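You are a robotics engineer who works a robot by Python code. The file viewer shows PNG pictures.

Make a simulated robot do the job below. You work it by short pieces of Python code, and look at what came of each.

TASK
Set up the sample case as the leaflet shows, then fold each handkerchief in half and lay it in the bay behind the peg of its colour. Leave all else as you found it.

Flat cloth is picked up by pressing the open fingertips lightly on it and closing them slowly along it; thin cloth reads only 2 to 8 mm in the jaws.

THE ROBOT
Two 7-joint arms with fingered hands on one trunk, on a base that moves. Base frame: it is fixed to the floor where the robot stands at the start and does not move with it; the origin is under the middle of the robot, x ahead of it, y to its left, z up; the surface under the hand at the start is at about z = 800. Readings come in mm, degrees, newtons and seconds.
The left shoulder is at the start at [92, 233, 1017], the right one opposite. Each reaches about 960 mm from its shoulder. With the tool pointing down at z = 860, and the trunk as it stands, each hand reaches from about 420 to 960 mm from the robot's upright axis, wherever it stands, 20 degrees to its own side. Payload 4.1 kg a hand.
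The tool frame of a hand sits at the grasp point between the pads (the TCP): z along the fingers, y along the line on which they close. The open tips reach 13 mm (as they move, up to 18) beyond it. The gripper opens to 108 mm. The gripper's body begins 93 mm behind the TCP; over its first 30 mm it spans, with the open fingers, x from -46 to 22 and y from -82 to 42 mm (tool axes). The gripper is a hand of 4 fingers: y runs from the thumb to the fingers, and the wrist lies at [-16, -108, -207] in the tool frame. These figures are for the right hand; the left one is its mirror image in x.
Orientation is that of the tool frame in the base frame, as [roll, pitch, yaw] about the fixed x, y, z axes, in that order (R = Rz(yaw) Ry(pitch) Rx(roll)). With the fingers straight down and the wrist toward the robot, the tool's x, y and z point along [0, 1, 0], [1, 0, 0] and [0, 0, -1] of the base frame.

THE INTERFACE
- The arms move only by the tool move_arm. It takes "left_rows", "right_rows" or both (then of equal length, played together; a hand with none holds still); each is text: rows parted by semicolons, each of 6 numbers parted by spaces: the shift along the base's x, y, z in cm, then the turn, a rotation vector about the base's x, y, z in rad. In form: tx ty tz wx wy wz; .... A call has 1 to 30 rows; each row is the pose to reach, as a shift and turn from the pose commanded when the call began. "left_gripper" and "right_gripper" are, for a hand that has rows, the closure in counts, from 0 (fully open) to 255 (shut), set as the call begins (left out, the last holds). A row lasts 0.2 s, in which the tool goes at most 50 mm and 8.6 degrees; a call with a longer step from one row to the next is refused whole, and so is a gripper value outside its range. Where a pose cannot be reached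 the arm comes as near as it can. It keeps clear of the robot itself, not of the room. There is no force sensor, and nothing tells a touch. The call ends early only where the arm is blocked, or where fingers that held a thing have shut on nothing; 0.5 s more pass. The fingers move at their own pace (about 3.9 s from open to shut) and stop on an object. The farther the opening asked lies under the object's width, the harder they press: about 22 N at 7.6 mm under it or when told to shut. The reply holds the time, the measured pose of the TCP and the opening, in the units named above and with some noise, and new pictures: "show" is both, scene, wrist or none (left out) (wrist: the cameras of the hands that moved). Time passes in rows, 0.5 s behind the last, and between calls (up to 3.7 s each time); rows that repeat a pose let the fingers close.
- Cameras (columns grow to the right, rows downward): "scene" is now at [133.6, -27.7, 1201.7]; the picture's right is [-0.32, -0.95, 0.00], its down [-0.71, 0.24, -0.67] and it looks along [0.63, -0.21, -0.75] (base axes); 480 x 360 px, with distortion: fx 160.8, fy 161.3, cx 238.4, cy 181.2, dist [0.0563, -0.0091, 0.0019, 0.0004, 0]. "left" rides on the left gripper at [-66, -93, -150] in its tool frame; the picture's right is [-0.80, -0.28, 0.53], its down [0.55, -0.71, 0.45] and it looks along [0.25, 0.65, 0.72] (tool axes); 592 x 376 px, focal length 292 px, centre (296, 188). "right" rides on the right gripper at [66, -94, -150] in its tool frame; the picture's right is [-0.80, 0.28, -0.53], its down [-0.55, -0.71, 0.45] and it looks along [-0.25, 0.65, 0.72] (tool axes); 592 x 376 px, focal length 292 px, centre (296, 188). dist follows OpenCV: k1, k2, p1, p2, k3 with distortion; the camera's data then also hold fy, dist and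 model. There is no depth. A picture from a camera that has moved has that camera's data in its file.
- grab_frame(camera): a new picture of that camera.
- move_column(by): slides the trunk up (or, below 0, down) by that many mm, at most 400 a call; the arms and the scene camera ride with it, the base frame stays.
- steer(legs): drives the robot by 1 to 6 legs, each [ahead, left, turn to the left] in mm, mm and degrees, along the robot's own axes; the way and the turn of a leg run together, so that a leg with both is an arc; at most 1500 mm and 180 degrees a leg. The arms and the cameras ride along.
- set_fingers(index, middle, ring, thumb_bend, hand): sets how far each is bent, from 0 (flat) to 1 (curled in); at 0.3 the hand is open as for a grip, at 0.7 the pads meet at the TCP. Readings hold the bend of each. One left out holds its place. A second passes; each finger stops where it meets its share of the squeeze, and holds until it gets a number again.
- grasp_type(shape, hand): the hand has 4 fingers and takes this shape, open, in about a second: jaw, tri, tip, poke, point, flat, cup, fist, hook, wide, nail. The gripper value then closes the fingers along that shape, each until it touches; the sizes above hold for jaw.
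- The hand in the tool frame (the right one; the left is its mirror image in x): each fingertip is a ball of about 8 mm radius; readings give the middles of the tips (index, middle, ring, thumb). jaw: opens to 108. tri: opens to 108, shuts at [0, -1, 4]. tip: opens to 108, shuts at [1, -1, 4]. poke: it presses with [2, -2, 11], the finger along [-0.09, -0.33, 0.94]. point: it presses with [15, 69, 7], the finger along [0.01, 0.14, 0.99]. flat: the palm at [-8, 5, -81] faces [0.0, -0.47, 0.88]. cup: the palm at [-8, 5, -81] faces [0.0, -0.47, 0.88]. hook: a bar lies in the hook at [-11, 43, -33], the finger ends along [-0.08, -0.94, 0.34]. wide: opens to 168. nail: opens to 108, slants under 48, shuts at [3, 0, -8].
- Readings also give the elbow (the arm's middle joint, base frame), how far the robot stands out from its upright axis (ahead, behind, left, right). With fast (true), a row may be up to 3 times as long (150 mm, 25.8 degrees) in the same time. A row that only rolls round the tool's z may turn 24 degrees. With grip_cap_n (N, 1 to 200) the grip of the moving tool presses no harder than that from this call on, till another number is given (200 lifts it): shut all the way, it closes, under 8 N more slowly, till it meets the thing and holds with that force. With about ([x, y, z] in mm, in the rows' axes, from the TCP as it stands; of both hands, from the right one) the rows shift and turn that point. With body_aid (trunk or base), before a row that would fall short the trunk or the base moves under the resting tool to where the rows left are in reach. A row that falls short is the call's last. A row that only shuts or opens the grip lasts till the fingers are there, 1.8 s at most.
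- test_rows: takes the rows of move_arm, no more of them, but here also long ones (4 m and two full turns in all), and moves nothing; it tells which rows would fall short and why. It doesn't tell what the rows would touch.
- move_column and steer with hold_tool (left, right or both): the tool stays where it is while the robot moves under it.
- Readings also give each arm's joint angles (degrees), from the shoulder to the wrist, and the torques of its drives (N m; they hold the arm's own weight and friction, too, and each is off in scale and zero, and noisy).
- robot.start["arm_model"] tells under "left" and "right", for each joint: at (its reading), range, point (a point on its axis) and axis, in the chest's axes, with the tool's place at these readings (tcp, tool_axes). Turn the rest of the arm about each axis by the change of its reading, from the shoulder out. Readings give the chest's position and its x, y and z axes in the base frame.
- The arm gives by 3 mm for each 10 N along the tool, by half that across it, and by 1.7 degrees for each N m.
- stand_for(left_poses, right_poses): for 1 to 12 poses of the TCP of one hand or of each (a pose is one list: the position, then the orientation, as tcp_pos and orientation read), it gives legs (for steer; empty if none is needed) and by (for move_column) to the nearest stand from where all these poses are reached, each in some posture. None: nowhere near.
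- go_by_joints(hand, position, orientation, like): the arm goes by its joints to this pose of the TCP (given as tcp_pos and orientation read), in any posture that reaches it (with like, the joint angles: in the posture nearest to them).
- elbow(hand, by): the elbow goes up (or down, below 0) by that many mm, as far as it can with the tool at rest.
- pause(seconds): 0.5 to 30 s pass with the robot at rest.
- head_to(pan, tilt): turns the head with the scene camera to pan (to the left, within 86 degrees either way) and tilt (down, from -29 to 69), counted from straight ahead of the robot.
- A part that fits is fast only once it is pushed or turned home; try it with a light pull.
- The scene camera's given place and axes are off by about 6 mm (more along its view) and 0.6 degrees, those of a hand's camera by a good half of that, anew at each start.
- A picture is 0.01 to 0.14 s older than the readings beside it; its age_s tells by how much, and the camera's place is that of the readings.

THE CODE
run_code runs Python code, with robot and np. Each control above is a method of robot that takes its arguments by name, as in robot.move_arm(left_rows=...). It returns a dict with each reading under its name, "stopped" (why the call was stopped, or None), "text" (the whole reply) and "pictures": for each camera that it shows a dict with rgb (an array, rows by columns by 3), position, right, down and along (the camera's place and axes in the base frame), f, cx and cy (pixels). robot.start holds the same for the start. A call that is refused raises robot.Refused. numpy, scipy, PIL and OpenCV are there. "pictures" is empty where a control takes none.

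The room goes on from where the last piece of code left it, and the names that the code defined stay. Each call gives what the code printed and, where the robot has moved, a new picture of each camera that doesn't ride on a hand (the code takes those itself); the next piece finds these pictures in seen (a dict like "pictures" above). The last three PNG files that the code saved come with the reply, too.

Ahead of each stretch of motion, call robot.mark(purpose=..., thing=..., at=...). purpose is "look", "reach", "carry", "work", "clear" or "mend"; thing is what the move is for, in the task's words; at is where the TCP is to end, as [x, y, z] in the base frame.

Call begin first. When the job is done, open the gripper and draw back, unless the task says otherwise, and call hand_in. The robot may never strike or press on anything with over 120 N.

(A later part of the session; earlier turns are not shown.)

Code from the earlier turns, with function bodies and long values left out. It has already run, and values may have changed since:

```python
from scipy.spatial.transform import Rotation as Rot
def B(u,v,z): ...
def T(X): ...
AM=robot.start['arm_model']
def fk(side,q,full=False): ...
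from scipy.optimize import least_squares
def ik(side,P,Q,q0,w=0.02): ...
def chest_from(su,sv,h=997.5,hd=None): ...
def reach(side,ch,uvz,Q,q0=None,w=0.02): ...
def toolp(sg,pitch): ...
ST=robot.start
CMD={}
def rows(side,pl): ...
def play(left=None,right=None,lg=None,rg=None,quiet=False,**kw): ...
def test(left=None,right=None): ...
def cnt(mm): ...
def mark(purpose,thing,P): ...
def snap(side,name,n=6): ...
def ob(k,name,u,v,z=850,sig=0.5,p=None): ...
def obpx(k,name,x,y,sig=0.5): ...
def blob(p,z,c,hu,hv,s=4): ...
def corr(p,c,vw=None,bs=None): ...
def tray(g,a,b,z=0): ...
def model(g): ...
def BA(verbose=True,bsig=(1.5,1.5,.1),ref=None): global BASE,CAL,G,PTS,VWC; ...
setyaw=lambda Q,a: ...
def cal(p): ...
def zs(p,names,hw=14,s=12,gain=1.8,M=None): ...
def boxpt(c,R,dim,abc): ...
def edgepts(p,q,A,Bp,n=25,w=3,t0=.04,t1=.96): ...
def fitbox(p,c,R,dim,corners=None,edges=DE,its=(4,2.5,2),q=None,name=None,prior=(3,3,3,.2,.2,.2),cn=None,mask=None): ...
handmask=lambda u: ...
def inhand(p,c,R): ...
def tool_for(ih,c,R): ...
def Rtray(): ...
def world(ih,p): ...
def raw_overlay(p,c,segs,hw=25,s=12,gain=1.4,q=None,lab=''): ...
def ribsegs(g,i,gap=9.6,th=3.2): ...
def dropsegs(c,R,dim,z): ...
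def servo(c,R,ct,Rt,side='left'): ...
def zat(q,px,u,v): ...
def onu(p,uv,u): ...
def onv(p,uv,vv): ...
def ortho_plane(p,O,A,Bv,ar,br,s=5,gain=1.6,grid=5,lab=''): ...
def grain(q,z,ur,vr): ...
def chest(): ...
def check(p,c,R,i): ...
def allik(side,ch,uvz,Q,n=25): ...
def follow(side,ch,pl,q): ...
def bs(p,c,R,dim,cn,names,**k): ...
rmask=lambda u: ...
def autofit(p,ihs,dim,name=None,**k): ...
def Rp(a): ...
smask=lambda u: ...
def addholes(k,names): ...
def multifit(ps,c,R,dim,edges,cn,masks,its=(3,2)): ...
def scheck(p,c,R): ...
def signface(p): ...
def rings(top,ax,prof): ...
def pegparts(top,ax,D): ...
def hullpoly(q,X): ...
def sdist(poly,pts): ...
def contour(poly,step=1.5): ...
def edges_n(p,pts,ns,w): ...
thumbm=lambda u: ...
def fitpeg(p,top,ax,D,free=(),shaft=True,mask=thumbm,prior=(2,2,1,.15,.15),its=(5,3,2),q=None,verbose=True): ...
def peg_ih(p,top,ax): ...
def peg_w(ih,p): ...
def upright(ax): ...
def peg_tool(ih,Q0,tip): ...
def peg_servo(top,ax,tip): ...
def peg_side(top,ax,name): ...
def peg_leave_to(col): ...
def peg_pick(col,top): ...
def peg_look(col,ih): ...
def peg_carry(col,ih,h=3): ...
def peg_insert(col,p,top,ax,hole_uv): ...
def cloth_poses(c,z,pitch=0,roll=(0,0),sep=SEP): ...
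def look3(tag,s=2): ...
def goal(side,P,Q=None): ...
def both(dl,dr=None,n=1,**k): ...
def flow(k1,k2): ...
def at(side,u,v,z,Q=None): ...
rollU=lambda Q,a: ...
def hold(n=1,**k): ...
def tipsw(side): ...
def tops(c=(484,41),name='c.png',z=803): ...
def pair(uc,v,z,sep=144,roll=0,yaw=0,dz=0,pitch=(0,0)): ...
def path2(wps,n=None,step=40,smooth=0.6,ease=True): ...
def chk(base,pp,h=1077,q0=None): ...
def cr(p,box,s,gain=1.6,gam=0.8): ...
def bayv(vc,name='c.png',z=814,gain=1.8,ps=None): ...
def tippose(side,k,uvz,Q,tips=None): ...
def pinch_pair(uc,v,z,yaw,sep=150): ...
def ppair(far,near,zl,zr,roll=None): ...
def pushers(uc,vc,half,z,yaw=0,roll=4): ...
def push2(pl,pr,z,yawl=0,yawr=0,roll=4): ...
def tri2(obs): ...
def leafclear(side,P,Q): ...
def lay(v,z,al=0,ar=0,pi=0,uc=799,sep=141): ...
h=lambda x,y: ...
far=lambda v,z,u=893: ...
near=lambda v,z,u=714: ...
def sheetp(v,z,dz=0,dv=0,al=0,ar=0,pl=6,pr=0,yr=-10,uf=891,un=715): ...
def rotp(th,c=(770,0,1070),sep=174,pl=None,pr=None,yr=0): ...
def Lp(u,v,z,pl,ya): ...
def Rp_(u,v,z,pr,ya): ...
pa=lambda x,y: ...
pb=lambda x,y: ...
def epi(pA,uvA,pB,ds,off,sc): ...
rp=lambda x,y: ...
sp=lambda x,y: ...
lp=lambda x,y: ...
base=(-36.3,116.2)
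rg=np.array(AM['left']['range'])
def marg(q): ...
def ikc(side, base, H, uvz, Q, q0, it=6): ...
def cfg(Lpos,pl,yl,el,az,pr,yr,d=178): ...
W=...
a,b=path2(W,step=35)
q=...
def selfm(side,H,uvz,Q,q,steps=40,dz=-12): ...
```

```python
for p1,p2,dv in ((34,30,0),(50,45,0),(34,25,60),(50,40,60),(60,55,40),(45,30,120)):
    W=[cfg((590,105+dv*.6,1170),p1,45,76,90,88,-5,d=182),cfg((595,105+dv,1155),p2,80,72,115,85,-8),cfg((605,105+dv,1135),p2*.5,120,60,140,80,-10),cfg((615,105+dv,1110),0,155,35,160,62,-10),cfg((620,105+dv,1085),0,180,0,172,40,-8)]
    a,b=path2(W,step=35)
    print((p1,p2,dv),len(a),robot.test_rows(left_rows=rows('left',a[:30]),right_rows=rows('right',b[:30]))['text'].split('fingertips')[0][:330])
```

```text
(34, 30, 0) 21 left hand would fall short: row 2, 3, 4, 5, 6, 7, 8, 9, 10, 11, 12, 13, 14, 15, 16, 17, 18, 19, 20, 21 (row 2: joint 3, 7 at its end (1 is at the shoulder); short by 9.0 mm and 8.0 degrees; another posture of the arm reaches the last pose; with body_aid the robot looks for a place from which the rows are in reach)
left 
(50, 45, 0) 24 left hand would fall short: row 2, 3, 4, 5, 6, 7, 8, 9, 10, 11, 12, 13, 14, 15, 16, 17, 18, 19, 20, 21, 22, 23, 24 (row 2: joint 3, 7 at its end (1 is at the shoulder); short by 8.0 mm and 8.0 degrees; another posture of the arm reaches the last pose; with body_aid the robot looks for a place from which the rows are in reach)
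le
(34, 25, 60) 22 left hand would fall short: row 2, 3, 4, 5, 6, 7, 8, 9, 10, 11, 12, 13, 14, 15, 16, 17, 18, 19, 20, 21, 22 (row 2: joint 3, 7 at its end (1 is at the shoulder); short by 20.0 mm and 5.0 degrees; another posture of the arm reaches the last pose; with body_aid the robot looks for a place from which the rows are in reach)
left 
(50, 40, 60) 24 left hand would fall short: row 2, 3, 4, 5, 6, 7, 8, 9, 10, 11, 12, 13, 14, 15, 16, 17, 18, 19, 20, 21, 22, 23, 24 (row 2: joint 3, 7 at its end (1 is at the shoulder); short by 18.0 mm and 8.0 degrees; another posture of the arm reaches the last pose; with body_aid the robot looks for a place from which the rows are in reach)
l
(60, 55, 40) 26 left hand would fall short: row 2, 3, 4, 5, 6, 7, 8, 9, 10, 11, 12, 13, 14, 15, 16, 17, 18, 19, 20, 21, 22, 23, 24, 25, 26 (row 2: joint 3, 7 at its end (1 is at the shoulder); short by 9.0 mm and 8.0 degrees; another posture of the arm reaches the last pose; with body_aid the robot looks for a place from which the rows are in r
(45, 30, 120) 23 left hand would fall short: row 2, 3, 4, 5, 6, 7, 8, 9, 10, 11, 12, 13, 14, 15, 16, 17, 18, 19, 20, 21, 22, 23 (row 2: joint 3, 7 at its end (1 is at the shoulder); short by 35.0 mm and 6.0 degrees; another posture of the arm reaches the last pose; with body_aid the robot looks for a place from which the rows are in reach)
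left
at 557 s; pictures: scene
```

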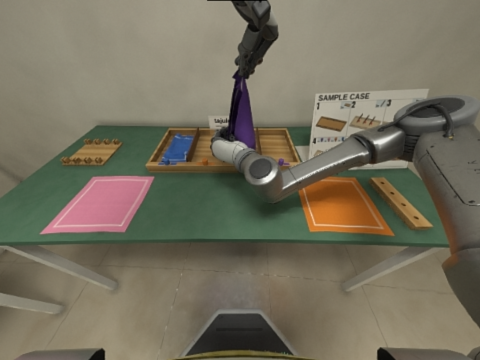

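```python
c_,Rz_=chest_from(*base,1075)
def wristik(uvz,q,w567,elz=None):
    P=Rz_.T@(B(*uvz)-c_)
    def f(x):
        qq=np.r_[x,w567]; p,R,pts,_=fk('left',qq,True)
        return np.r_[p-P,0.05*(x-q[:4]),(0.2*((c_+Rz_@pts[3])[2]-elz) if elz else 0)]
    x=least_squares(f,np.clip(q[:4],rg[:4,0]+2.1,rg[:4,1]-2.1),bounds=(rg[:4,0]+2,rg[:4,1]-2)).x
    return np.r_[x,w567]
Tm=np.array([T(e) for e in np.eye(3)]).T
q=np.array(ST['left_joint angles'])
for w,ez in (((-35,25,167),1470),((-35,10,160),1450),((-30,-5,152),1430),((-15,-20,142),1400),((10,-35,132),1370),((40,-50,122),1350),((70,-60,115),1350),((100,-70,115),1350)):
    q=wristik((585,105,1170),q,np.array(w,float),ez); p,R=fk('left',q); Q=Tm@Rz_@R
    print(q.round(),'z',Q[:,2].round(2),'y',Q[:,1].round(2),'yaw',round(np.degrees(np.arctan2(Q[1,1],Q[0,1]))+90))
```

```text
[ 158.   36. -145.   94.  -35.   25.  167.] z [ 0.4  0.3 -0.9] y [ 0.6 -0.8  0. ] yaw 39
[ 154.   46. -142.  102.  -35.   10.  160.] z [ 0.5  0.1 -0.9] y [ 0.5 -0.8  0.2] yaw 31
[ 150.   53. -140.  109.  -30.   -5.  152.] z [ 0.6 -0.1 -0.8] y [ 0.4 -0.8  0.4] yaw 29
[ 143.   58. -135.  117.  -15.  -20.  142.] z [ 0.6 -0.3 -0.8] y [ 0.5 -0.6  0.6] yaw 40
[ 135.   61. -124.  125.   10.  -35.  132.] z [ 0.5 -0.4 -0.8] y [ 0.7 -0.3  0.6] yaw 64
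[ 128.   61. -108.  127.   40.  -50.  122.] z [ 0.4 -0.4 -0.8] y [ 0.9 -0.1  0.5] yaw 84
[126.  57. -96. 121.  70. -60. 115.] z [ 0.2 -0.3 -0.9] y [1.  0.1 0.2] yaw 97
[125.  52. -89. 106. 100. -70. 115.] z [-0.  -0.5 -0.9] y [ 0.9  0.4 -0.2] yaw 113
at 557 s; pictures: none, as the robot has not moved
```

```python
q=np.array(ST['left_joint angles']); QS=[]
for w,ez in (((-35,10,160),1450),((-30,-5,152),1430),((-15,-20,142),1400),((10,-35,132),1370),((40,-50,122),1350),((70,-60,115),1350)):
    q=wristik((585,105,1170),q,np.array(w,float),ez); QS.append(Rz_@fk('left',q)[1])
def cfgQ(Lpos,Q,el,az,pr,yr,d=178):
    l_,r_=cfg(Lpos,0,0,el,az,pr,yr,d); return (l_[0],Q),r_
W=[cfgQ((586,105,1180),QS[0],76,86,88,-5,d=182),cfgQ((587,105,1176),QS[1],76,86,88,-5,d=181),cfgQ((589,105,1172),QS[2],75,90,88,-5,d=180),cfgQ((592,105,1166),QS[3],74,100,87,-6),cfgQ((596,105,1158),QS[4],72,112,85,-8),cfgQ((600,105,1150),QS[5],68,125,83,-9),
   cfg((605,105,1135),0,130,55,145,78,-10),cfg((610,105,1112),0,158,32,160,62,-10),cfg((612,105,1085),0,180,0,172,40,-8)]
a,b=path2(W,step=35)
print(len(a)); test(a[:30],b[:30])
```

```text
29
every row is in reach
left fingertips at the last pose, as now bent (base frame): [[619.0, -118.0, 1079.0], [600.0, -115.0, 1081.0], [583.0, -111.0, 1085.0], [609.0, -125.0, 1082.0]]
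right fingertips at the last pose, as now bent (base frame): [[453.0, -30.0, 1077.0], [463.0, -38.0, 1087.0], [472.0, -45.0, 1102.0], [452.0, -41.0, 1081.0]]
at 560 s; pictures: scene
```

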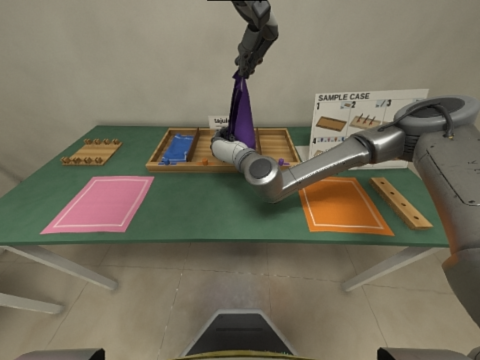

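```python
W=[cfgQ((584,105,1183),QS[0],76,86,88,-5,d=182),cfgQ((583,105,1181),QS[1],76,86,88,-5,d=181),cfgQ((582,105,1179),QS[2],75,90,88,-5,d=180),cfgQ((581,105,1176),QS[3],74,100,87,-6),cfgQ((580,105,1172),QS[4],72,112,85,-8),cfgQ((580,105,1168),QS[5],68,125,83,-9),
   cfg((582,105,1160),0,135,58,143,78,-10)]
a,b=path2(W,step=35)
t=robot.test_rows(left_rows=rows('left',a),right_rows=rows('right',b))['text']; print(len(a),t[:200])
if t.startswith('every'):
    mark('mend','purple handkerchief',a[-1][0])
    play(left=a,right=b)
    l,r,s=look3('q7'); cr(s,(180,60,300,200),7,gain=1.4).save('c.png')
```

```text
22 every row is in reach
left fingertips at the last pose, as now bent (base frame): [[591.0, -115.0, 1154.0], [578.0, -100.0, 1156.0], [570.0, -85.0, 1160.0], [578.0, -113.0, 1157.0]]
right fingertips a
left uvz [ 582.5  105.2 1159.9] err [ 0.5  0.2 -0.1] rot [-0.2  0.2  0.1] open 0.0 q [149.4, 27.3, -119.2, 90.7, 121.1, -79.6, 113.5]
right uvz [ 506.9  161.6 1009.4] err [ 0.2 -0.2  0.4] rot [-0.  -0.2  0.2] open 0.0 q [89.3, 36.5, -95.7, 140.6, -3.8, -92.6, 25.4]
["left joints allow a turn about the tool's z of: [190.0, -40.0]", "right joints allow a turn about the tool's z of: [150.0, -110.0]"]
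at 571 s; pictures: scene, a.png, b.png, c.png
```

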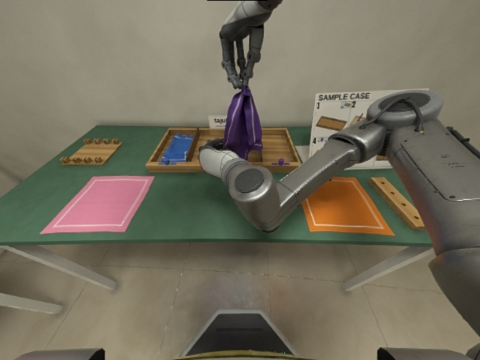

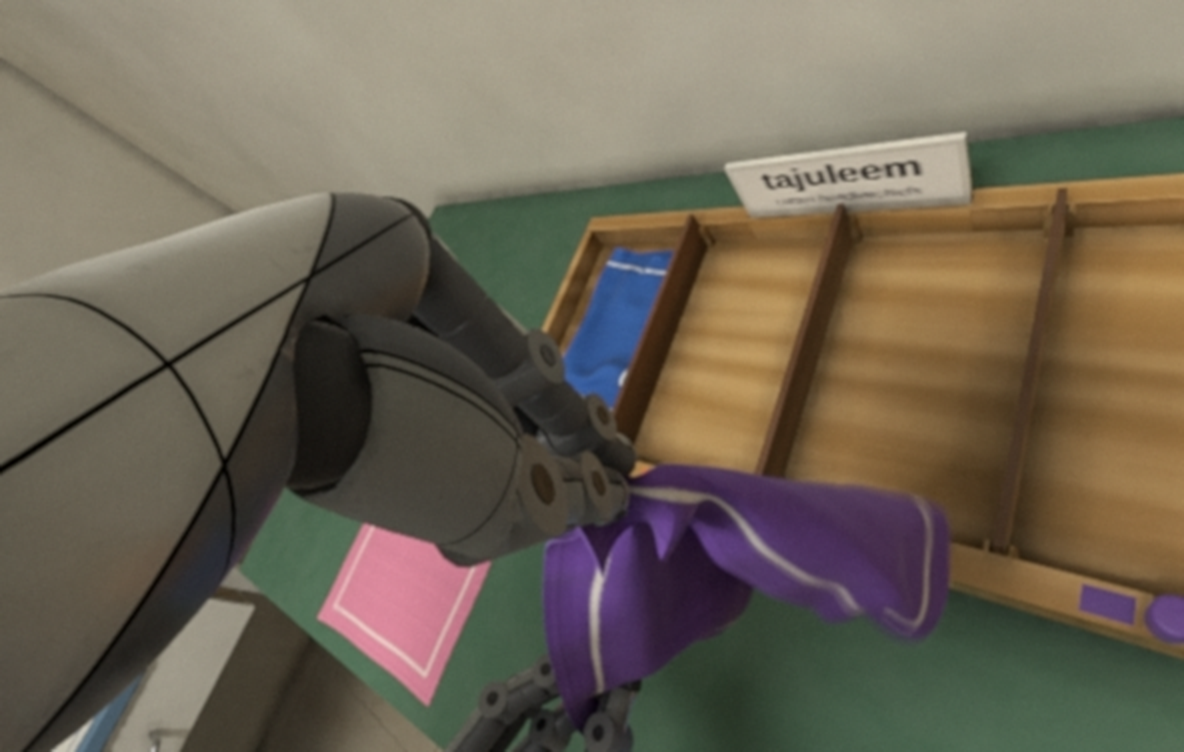

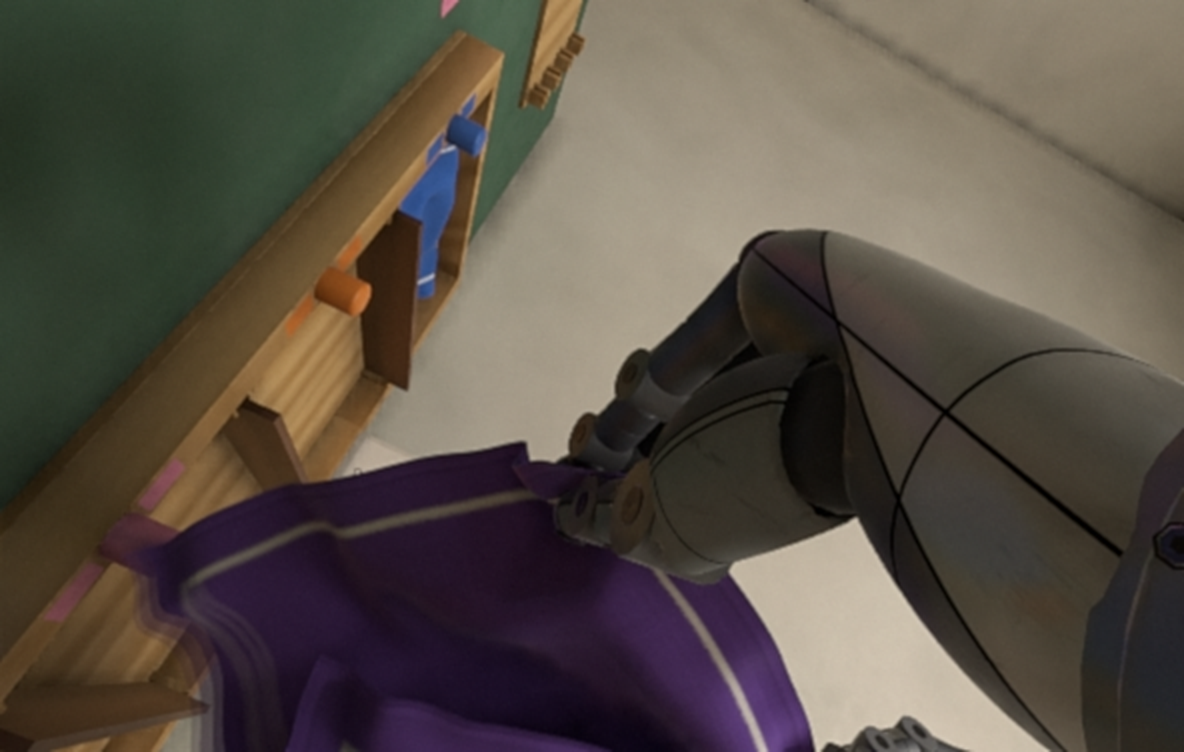

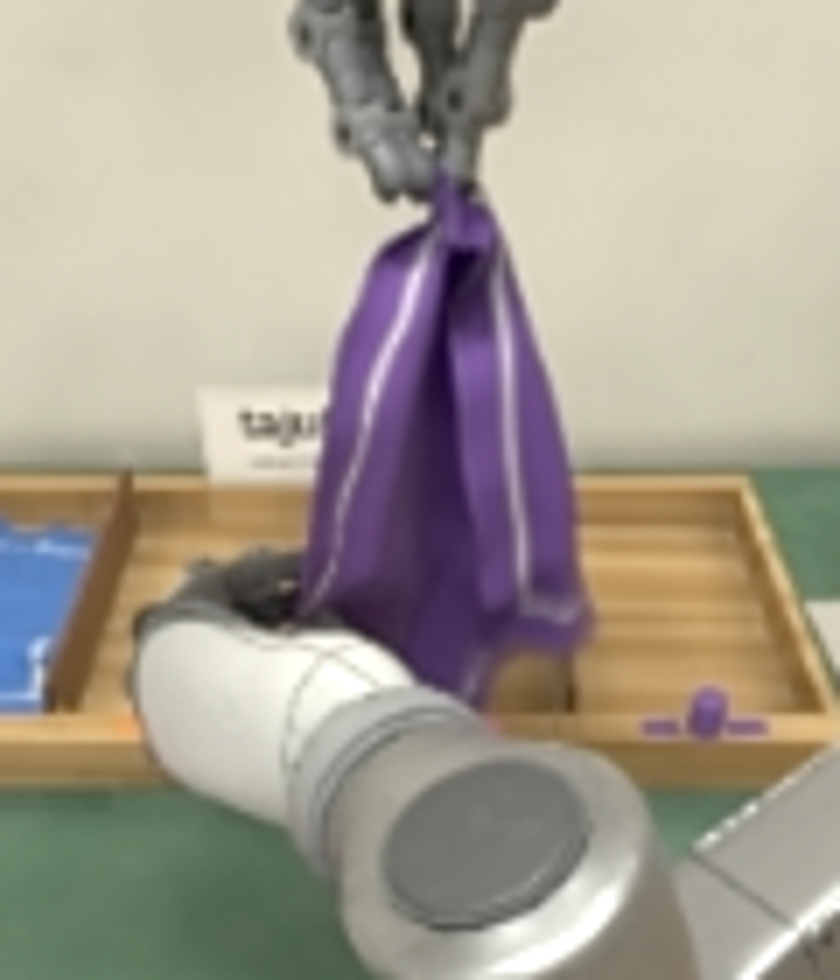

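```python
W=[cfg((590,105,1130),0,160,32,160,60,-10,d=180),cfg((592,105,1095),0,182,0,174,35,-10,d=181)]
a,b=path2(W,step=30)
t=robot.test_rows(left_rows=rows('left',a),right_rows=rows('right',b))['text']; print(len(a),t[:300])
if t.startswith('every'):
    mark('mend','purple handkerchief',a[-1][0])
    play(left=a,right=b); robot.pause(seconds=1.0)
    l,r,s=look3('q8'); cr(s,(180,60,300,240),5,gain=1.4).save('c.png')
```

```text
8 right hand would fall short: row 3, 4, 5, 6, 7, 8 (row 3: joint 4, 6 at its end (1 is at the shoulder); short by 6.0 mm and 1.0 degrees; another posture of the arm reaches the last pose; with body_aid the robot looks for a place from which the rows are in reach)
left fingertips at the last pose, as
at 573 s; pictures: scene
```

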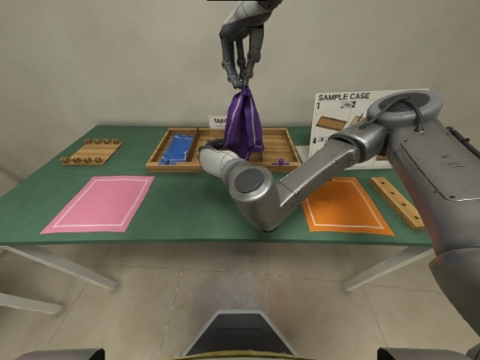

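```python
for (u,v,pr,yr,yl) in ((600,80,25,5,180),(610,80,30,5,180),(590,60,15,5,180),(600,105,10,5,180)):
    W=[cfg((u-5,(v+105)/2,1135),0,160,34,162,52,0,d=180),cfg((u,v,1095),0,yl,0,176,pr,yr,d=181)]
    a,b=path2(W,step=30)
    t=robot.test_rows(left_rows=rows('left',a),right_rows=rows('right',b))['text']; print((u,v,pr,yr,yl),len(a),t.split('fingertips')[0][:260])
```

```text
(600, 80, 25, 5, 180) 9 every row is in reach
left 
(610, 80, 30, 5, 180) 9 every row is in reach
left 
(590, 60, 15, 5, 180) 11 every row is in reach
left 
(600, 105, 10, 5, 180) 11 right hand would fall short: row 10, 11 (row 10: the arm would meet the other arm; short by 9.0 mm and 5.0 degrees; the last pose is in reach with the trunk moved by 50.0 mm; with body_aid the robot looks for a place from which the rows are in reach)
left
at 573 s; pictures: scene
```

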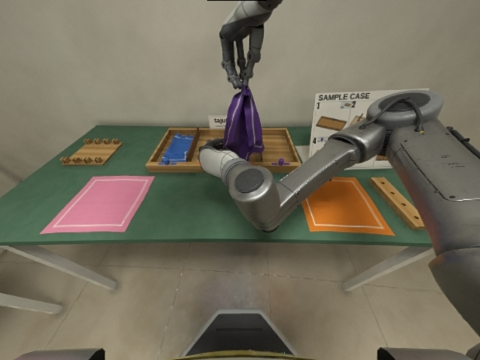

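```python
u,v,pr,yr,yl=(598,80,27,5,180)
W=[cfg((u-5,(v+105)/2,1135),0,160,34,162,52,0,d=180),cfg((u,v,1095),0,yl,0,176,pr,yr,d=181)]
a,b=path2(W,step=30)
t=robot.test_rows(left_rows=rows('left',a),right_rows=rows('right',b))['text']; print(len(a),t[:100])
if t.startswith('every'):
    mark('mend','purple handkerchief',a[-1][0])
    play(left=a,right=b); robot.pause(seconds=1.0)
    l,r,s=look3('q8'); cr(s,(190,60,330,260),5,gain=1.4).save('c.png')
```

```text
9 every row is in reach
left fingertips at the last pose, as now bent (base frame): [[597.0, -137.0, 1
left uvz [ 596.3   80.4 1095.3] err [-1.7  0.4  0.3] rot [0.2 0.  0.1] open 0.0 q [134.6, 12.9, -113.0, 64.5, 129.9, -107.3, 147.8]
right uvz [ 417.8   91.3 1095.6] err [ 0.4 -1.3  0.6] rot [ 0.  -0.1  0.1] open 0.0 q [157.9, 62.0, -143.9, 132.2, -2.1, 12.1, 91.2]
["left joints allow a turn about the tool's z of: [240.0, 0.0]", "right joints allow a turn about the tool's z of: [30.0, -30.0]"]
at 579 s; pictures: scene, a.png, b.png, c.png
```

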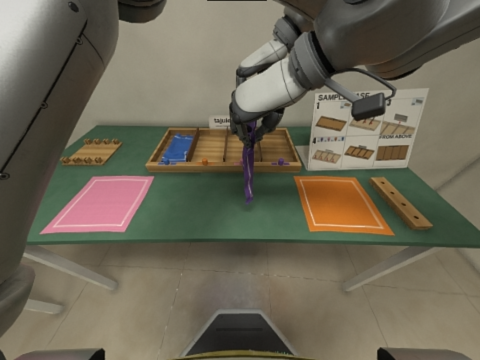

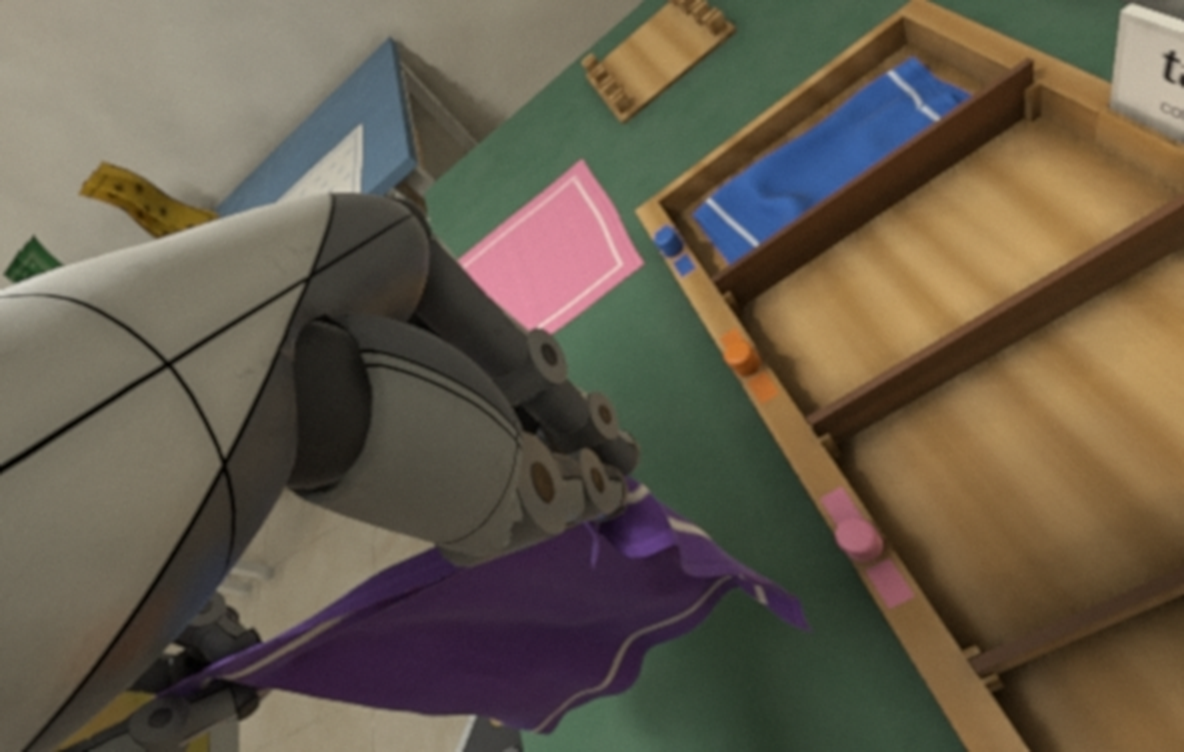

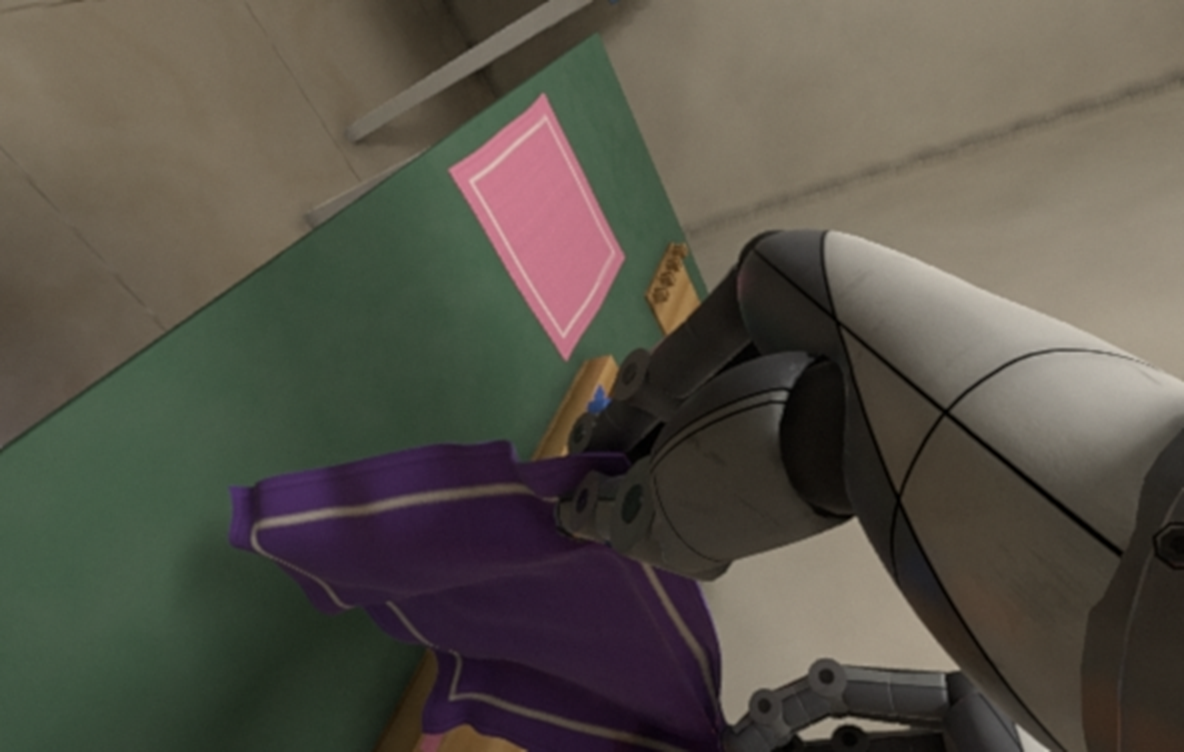

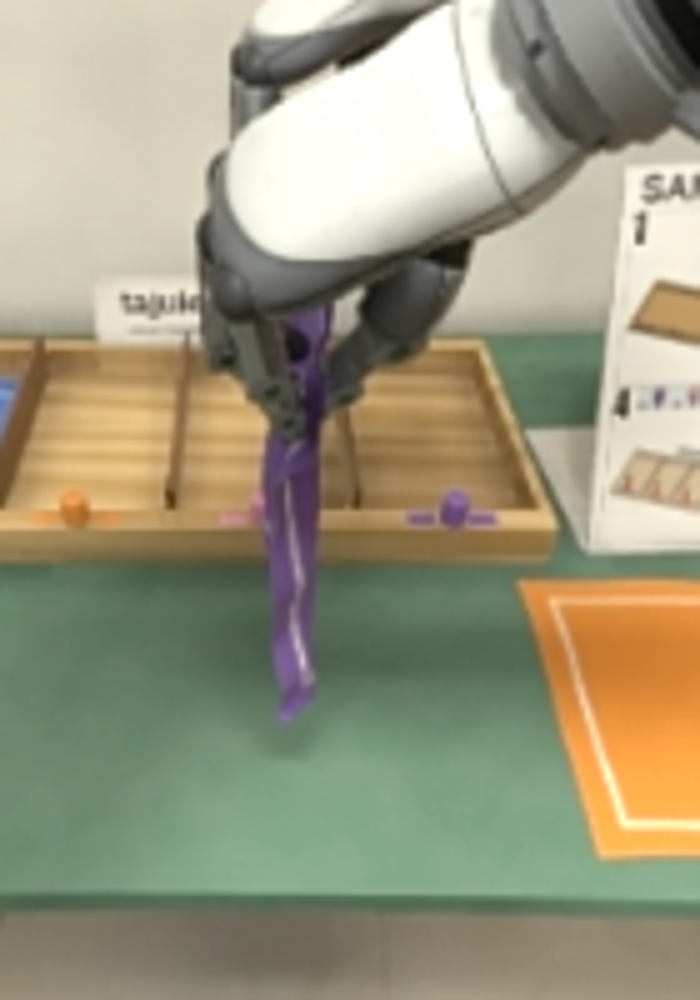

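```python
def layp(v,z,ul=580,sep=177,yl=180,pr=20,yr=5,rr=0,rl=0,dv=0,pl=0):
    return (B(ul,v,z),rollU(setyaw(toolp(-1,pl),yl),rl)),(B(ul-sep,v+dv,z),rollU(setyaw(toolp(1,pr),yr),rr))
for bv in (116,):
    q0={s_:np.array(ST[s_+'_joint angles']) for s_ in ('left','right')}
    for rel,z in ((-30,1080),(20,1050),(50,1040),(0,1020),(-50,990),(-100,940),(-150,890),(-200,840),(-240,825),(-280,825)):
        o=chk((-36,bv),layp(bv+rel,z),h=1075,q0=q0); q0={'left':o[0][0],'right':o[1][0]}
        print(rel,z,o[0][0].round(),round(o[0][1],1),o[1][0].round(),round(o[1][1],1))
L,R_,S=cal(l),cal(r),cal(s)
print(tri2([(L,h(807,628)),(R_,h(420,733))]))
print(tri2([(L,h(540,731)),(R_,h(250,530))]))
print(tri2([(L,h(732,577)),(R_,h(455,698))]))
```

```text
-30 1080 [ 135.   15. -114.   71.  131. -104.  151.] 0.0 [ 155.   61. -143.  131.    0.   17.   92.] 0.0
20 1050 [ 134.   21. -116.   82.  129.  -97.  153.] 0.0 [ 148.   54. -136.  131.    2.    8.   93.] 0.0
50 1040 [ 134.   25. -118.   88.  127.  -95.  154.] 0.0 [ 146.   49. -133.  130.    4.    5.   95.] 0.0
0 1020 [ 132.   18. -116.   81.  129.  -96.  155.] 0.0 [ 144.   56. -137.  134.   -1.    5.   91.] 0.0
-50 990 [ 129.   10. -115.   74.  129.  -97.  157.] 0.0 [ 141.   63. -142.  137.   -6.    4.   87.] 0.0
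-100 940 [ 125.    1. -114.   64.  128.  -98.  158.] 0.0 [ 133.   69. -146.  138.  -17.    2.   85.] 0.0
-150 890 [ 118.  -10. -114.   48.  126. -101.  156.] 0.0 [ 123.   76. -146.  136.  -32.    4.   88.] 0.0
-200 840 [ 102.  -22.  -89.   25.   91. -112.  152.] 9.5 [ 110.   83. -143.  133.  -36.    6.   79.] 0.0
-240 825 [ 102.  -22.  -89.   29.   91. -110.  157.] 35.2 [ 105.   89. -140.  130.  -35.   12.   72.] 0.0
-280 825 [ 103.  -22.  -88.   32.   92. -107.  160.] 60.7 [ 103.   96. -139.  127.  -34.   19.   67.] 0.0
(array([597.1,  62.1, 880.9]), [array([0.6, 1. ]), array([ 0.6, -0.9])])
(array([417.9,  78.6, 894.8]), [array([-1.1, -2.6]), array([-2.6,  2.6])])
(array([579.9,  86.7, 915.8]), [array([3.8, 7. ]), array([ 4.5, -6. ])])
at 579 s; pictures: none, as the robot has not moved
```

```python
k=dict(ul=568,sep=177,pr=20,yr=5)
W=[layp(150,1060,**k),layp(191,1028,**k)]
a,b=path2(W,step=25)
W2=[layp(160,1014,**k),layp(120,1003,**k)]
sv=dict(CMD); CMD['left'],CMD['right']=a[-1],b[-1]
a2,b2=path2(W2,step=16); CMD.update(sv)
a=a+[a[-1]]+a2; b=b+[b[-1]]+b2
t=robot.test_rows(left_rows=rows('left',a),right_rows=rows('right',b))['text']; print(len(a),t[:300])
if t.startswith('every'):
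    mark('mend','purple handkerchief',a[-1][0])
    play(left=a,right=b)
    l,r,s=look3('q9'); cr(s,(170,100,310,260),6,gain=1.4).save('c.png')
```

```text
15 every row is in reach
left fingertips at the last pose, as now bent (base frame): [[585.0, -88.0, 997.0], [565.0, -85.0, 999.0], [548.0, -81.0, 1003.0], [574.0, -94.0, 1000.0]]
right fingertips at the last pose, as now bent (base frame): [[402.0, -22.0, 995.0], [419.0, -28.0, 1000.0], [432.0, -35.0,
left uvz [ 567.5  120.  1003. ] err [-0.5  0.   0. ] rot [0.2 0.1 0.2] open 0.0 q [132.9, 19.0, -115.5, 86.9, 128.7, -93.6, 159.3]
right uvz [ 391.   119.3 1003.2] err [ 0.  -0.7  0.2] rot [0.1 0.  0.1] open 0.0 q [143.5, 55.5, -137.3, 137.3, -4.8, 0.2, 94.8]
["left joints allow a turn about the tool's z of: [140.0, -30.0]", "right joints allow a turn about the tool's z of: [20.0, -20.0]"]
at 585 s; pictures: scene, a.png, b.png, c.png
```

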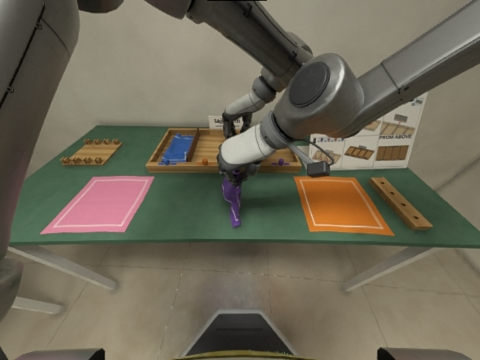

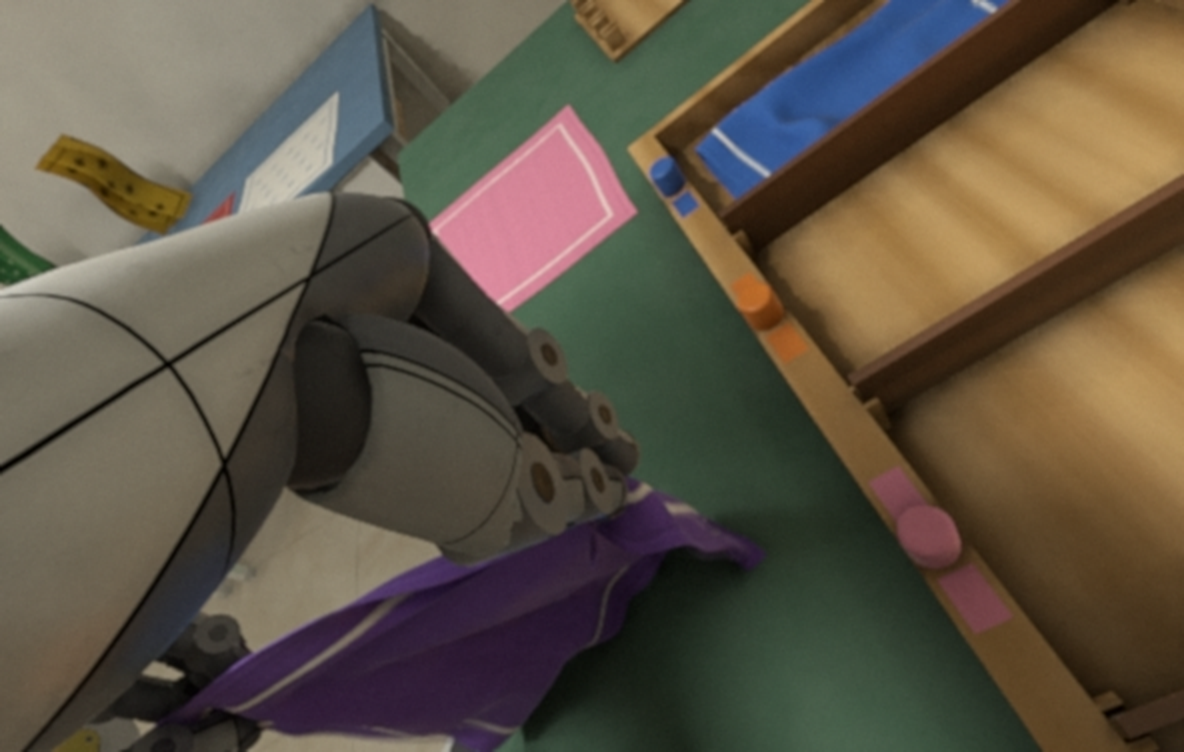

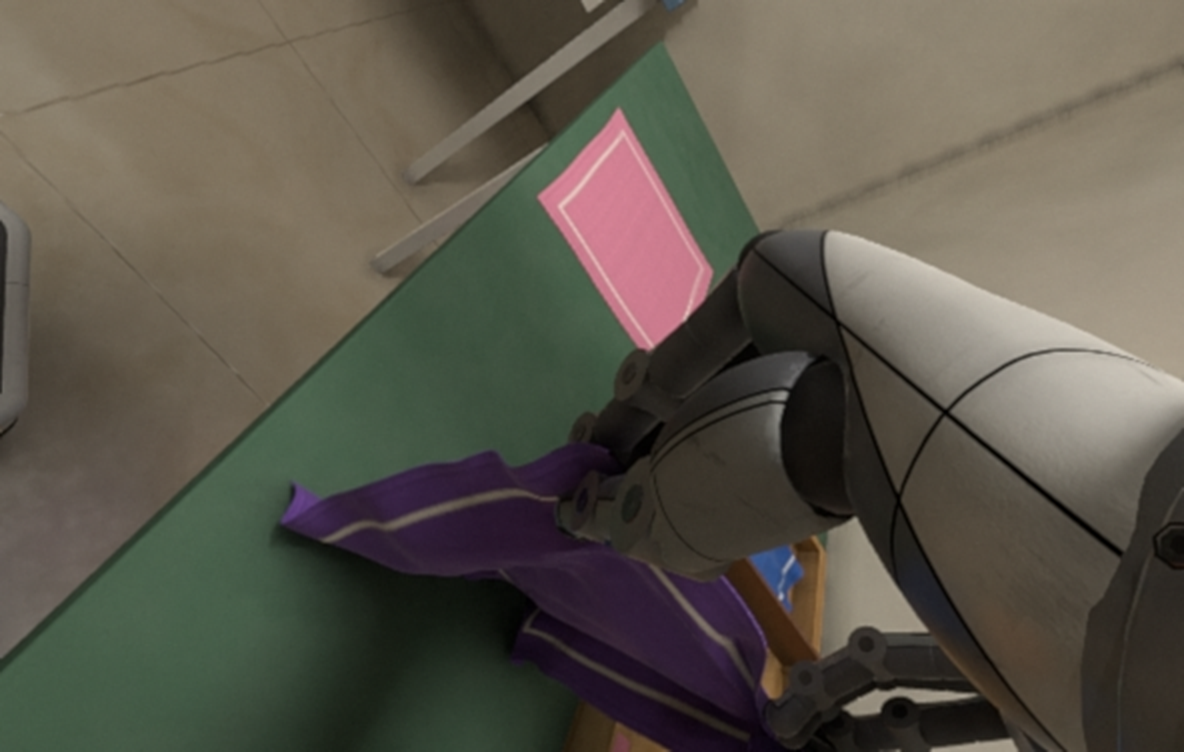

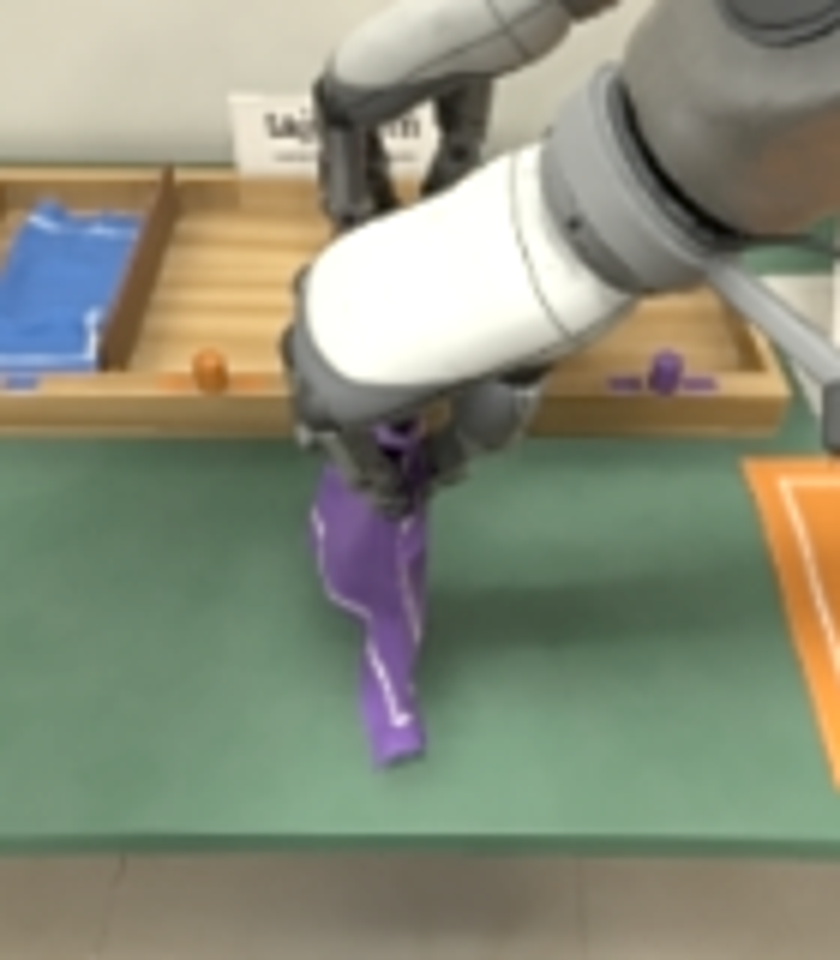

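```python
L,R_,S=cal(l),cal(r),cal(s)
sp=lambda x,y:(170+x/6-.5,100+y/6-.5)
print(tri2([(S,sp(375,768)),(R_,h(293,484))]),tri2([(S,sp(424,752)),(R_,h(280,523))]))
print(tri2([(L,h(750,570)),(R_,h(513,660))]))
cr(r,(120,220,400,376),4,gain=2.6).save('b.png');cr(l,(200,220,420,376),5,gain=2.6).save('a.png')
```

```text
(array([367.3, 137.3, 806.1]), [array([0.1, 0.1]), array([0.6, 0. ])]) (array([369.7, 111.9, 821.7]), [array([-0.2, -0.3]), array([-1.4,  0.1])])
(array([556.5, 141.5, 806.5]), [array([-0.7, -1.1]), array([-0.6,  1. ])])
at 585 s; pictures: b.png, a.png
```

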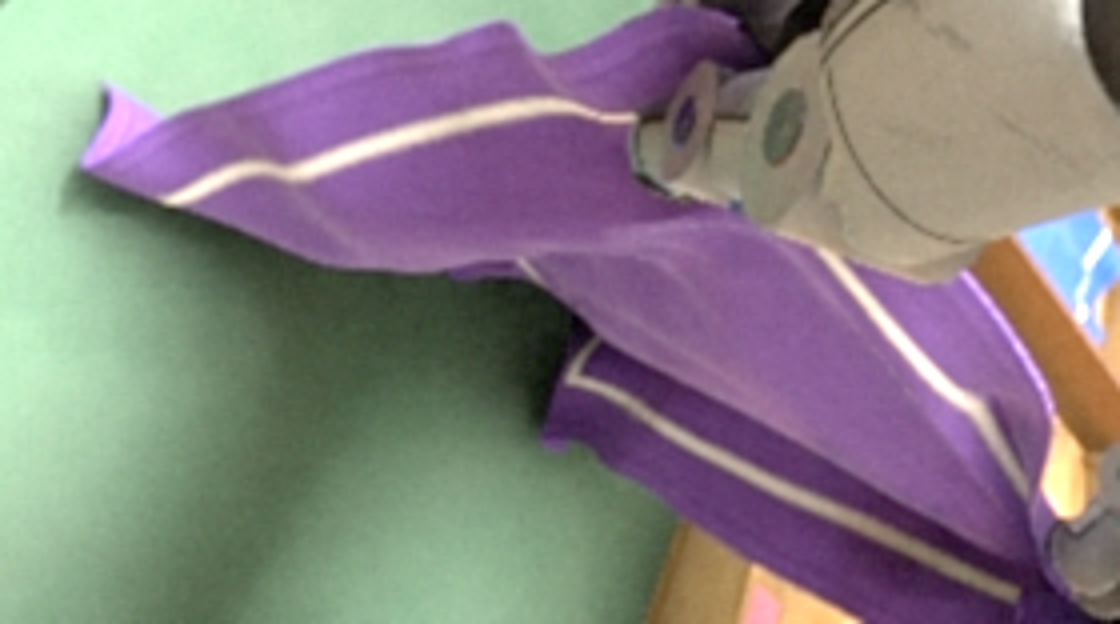

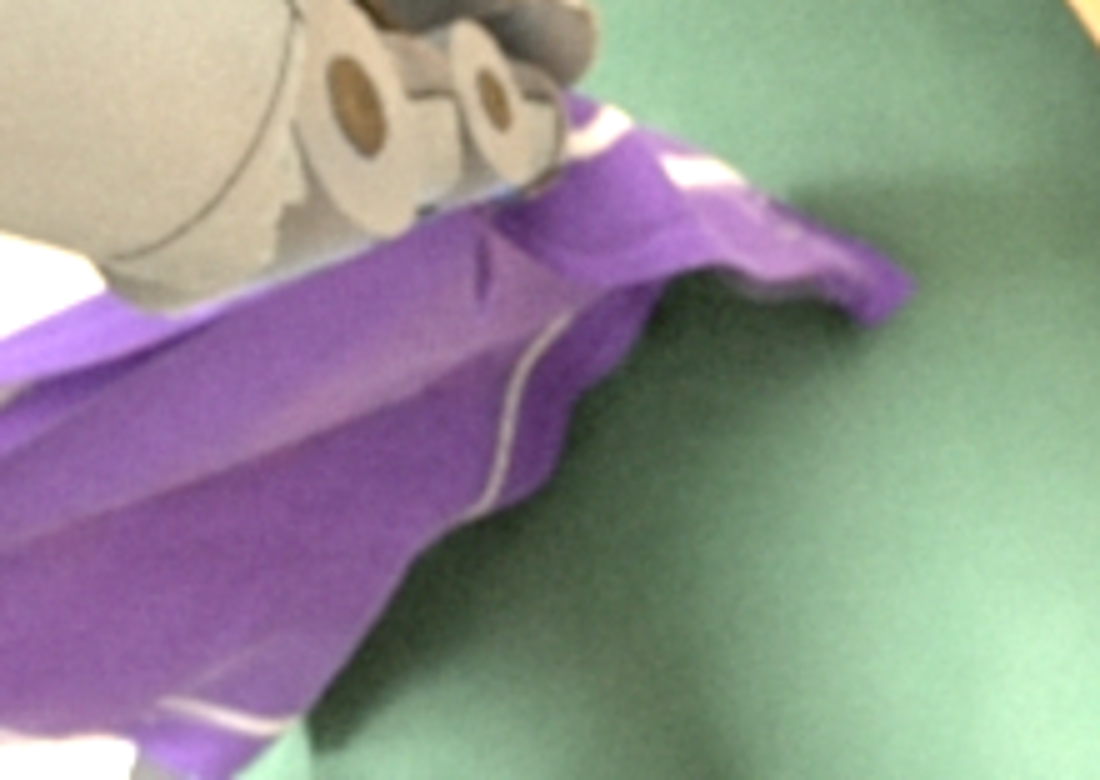

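```python
k=dict(sep=177,pr=20,yr=5)
W=[layp(140,1032,ul=585,yl=183,**k),layp(186,1030,ul=610,yl=188,**k)]
a,b=path2(W,step=25)
W2=[layp(170,1012,ul=600,yl=188,**k),layp(148,1003,ul=580,yl=188,**k),layp(120,993,ul=562,yl=186,**k)]
sv=dict(CMD); CMD['left'],CMD['right']=a[-1],b[-1]
a2,b2=path2(W2,step=15); CMD.update(sv)
a=a+[a[-1]]*2+a2; b=b+[b[-1]]*2+b2
t=robot.test_rows(left_rows=rows('left',a),right_rows=rows('right',b))['text']; print(len(a),t[:300])
if t.startswith('every'):
    mark('mend','purple handkerchief',a[-1][0])
    play(left=a,right=b)
    l,r,s=look3('q10'); cr(s,(170,100,310,260),6,gain=1.4).save('c.png')
    cr(r,(120,220,400,376),4,gain=2.6).save('b.png');cr(l,(200,220,420,376),5,gain=2.6).save('a.png')
```

```text
16 every row is in reach
left fingertips at the last pose, as now bent (base frame): [[579.0, -85.0, 987.0], [558.0, -83.0, 989.0], [541.0, -82.0, 993.0], [568.0, -92.0, 990.0]]
right fingertips at the last pose, as now bent (base frame): [[397.0, -20.0, 985.0], [413.0, -25.0, 990.0], [427.0, -33.0, 10
left uvz [561.6 120.5 993.6] err [-0.4  0.5  0.6] rot [0.2 0.2 0.1] open 0.0 q [132.5, 17.9, -116.4, 85.3, 132.4, -94.4, 163.4]
right uvz [385.2 119.5 993.5] err [ 0.2 -0.5  0.5] rot [ 0.  -0.1  0.1] open 0.0 q [142.6, 55.0, -137.2, 138.8, -4.2, -2.3, 93.6]
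["left joints allow a turn about the tool's z of: [140.0, -20.0]", "right joints allow a turn about the tool's z of: [20.0, -20.0]"]
at 593 s; pictures: scene, c.png, b.png, a.png
```

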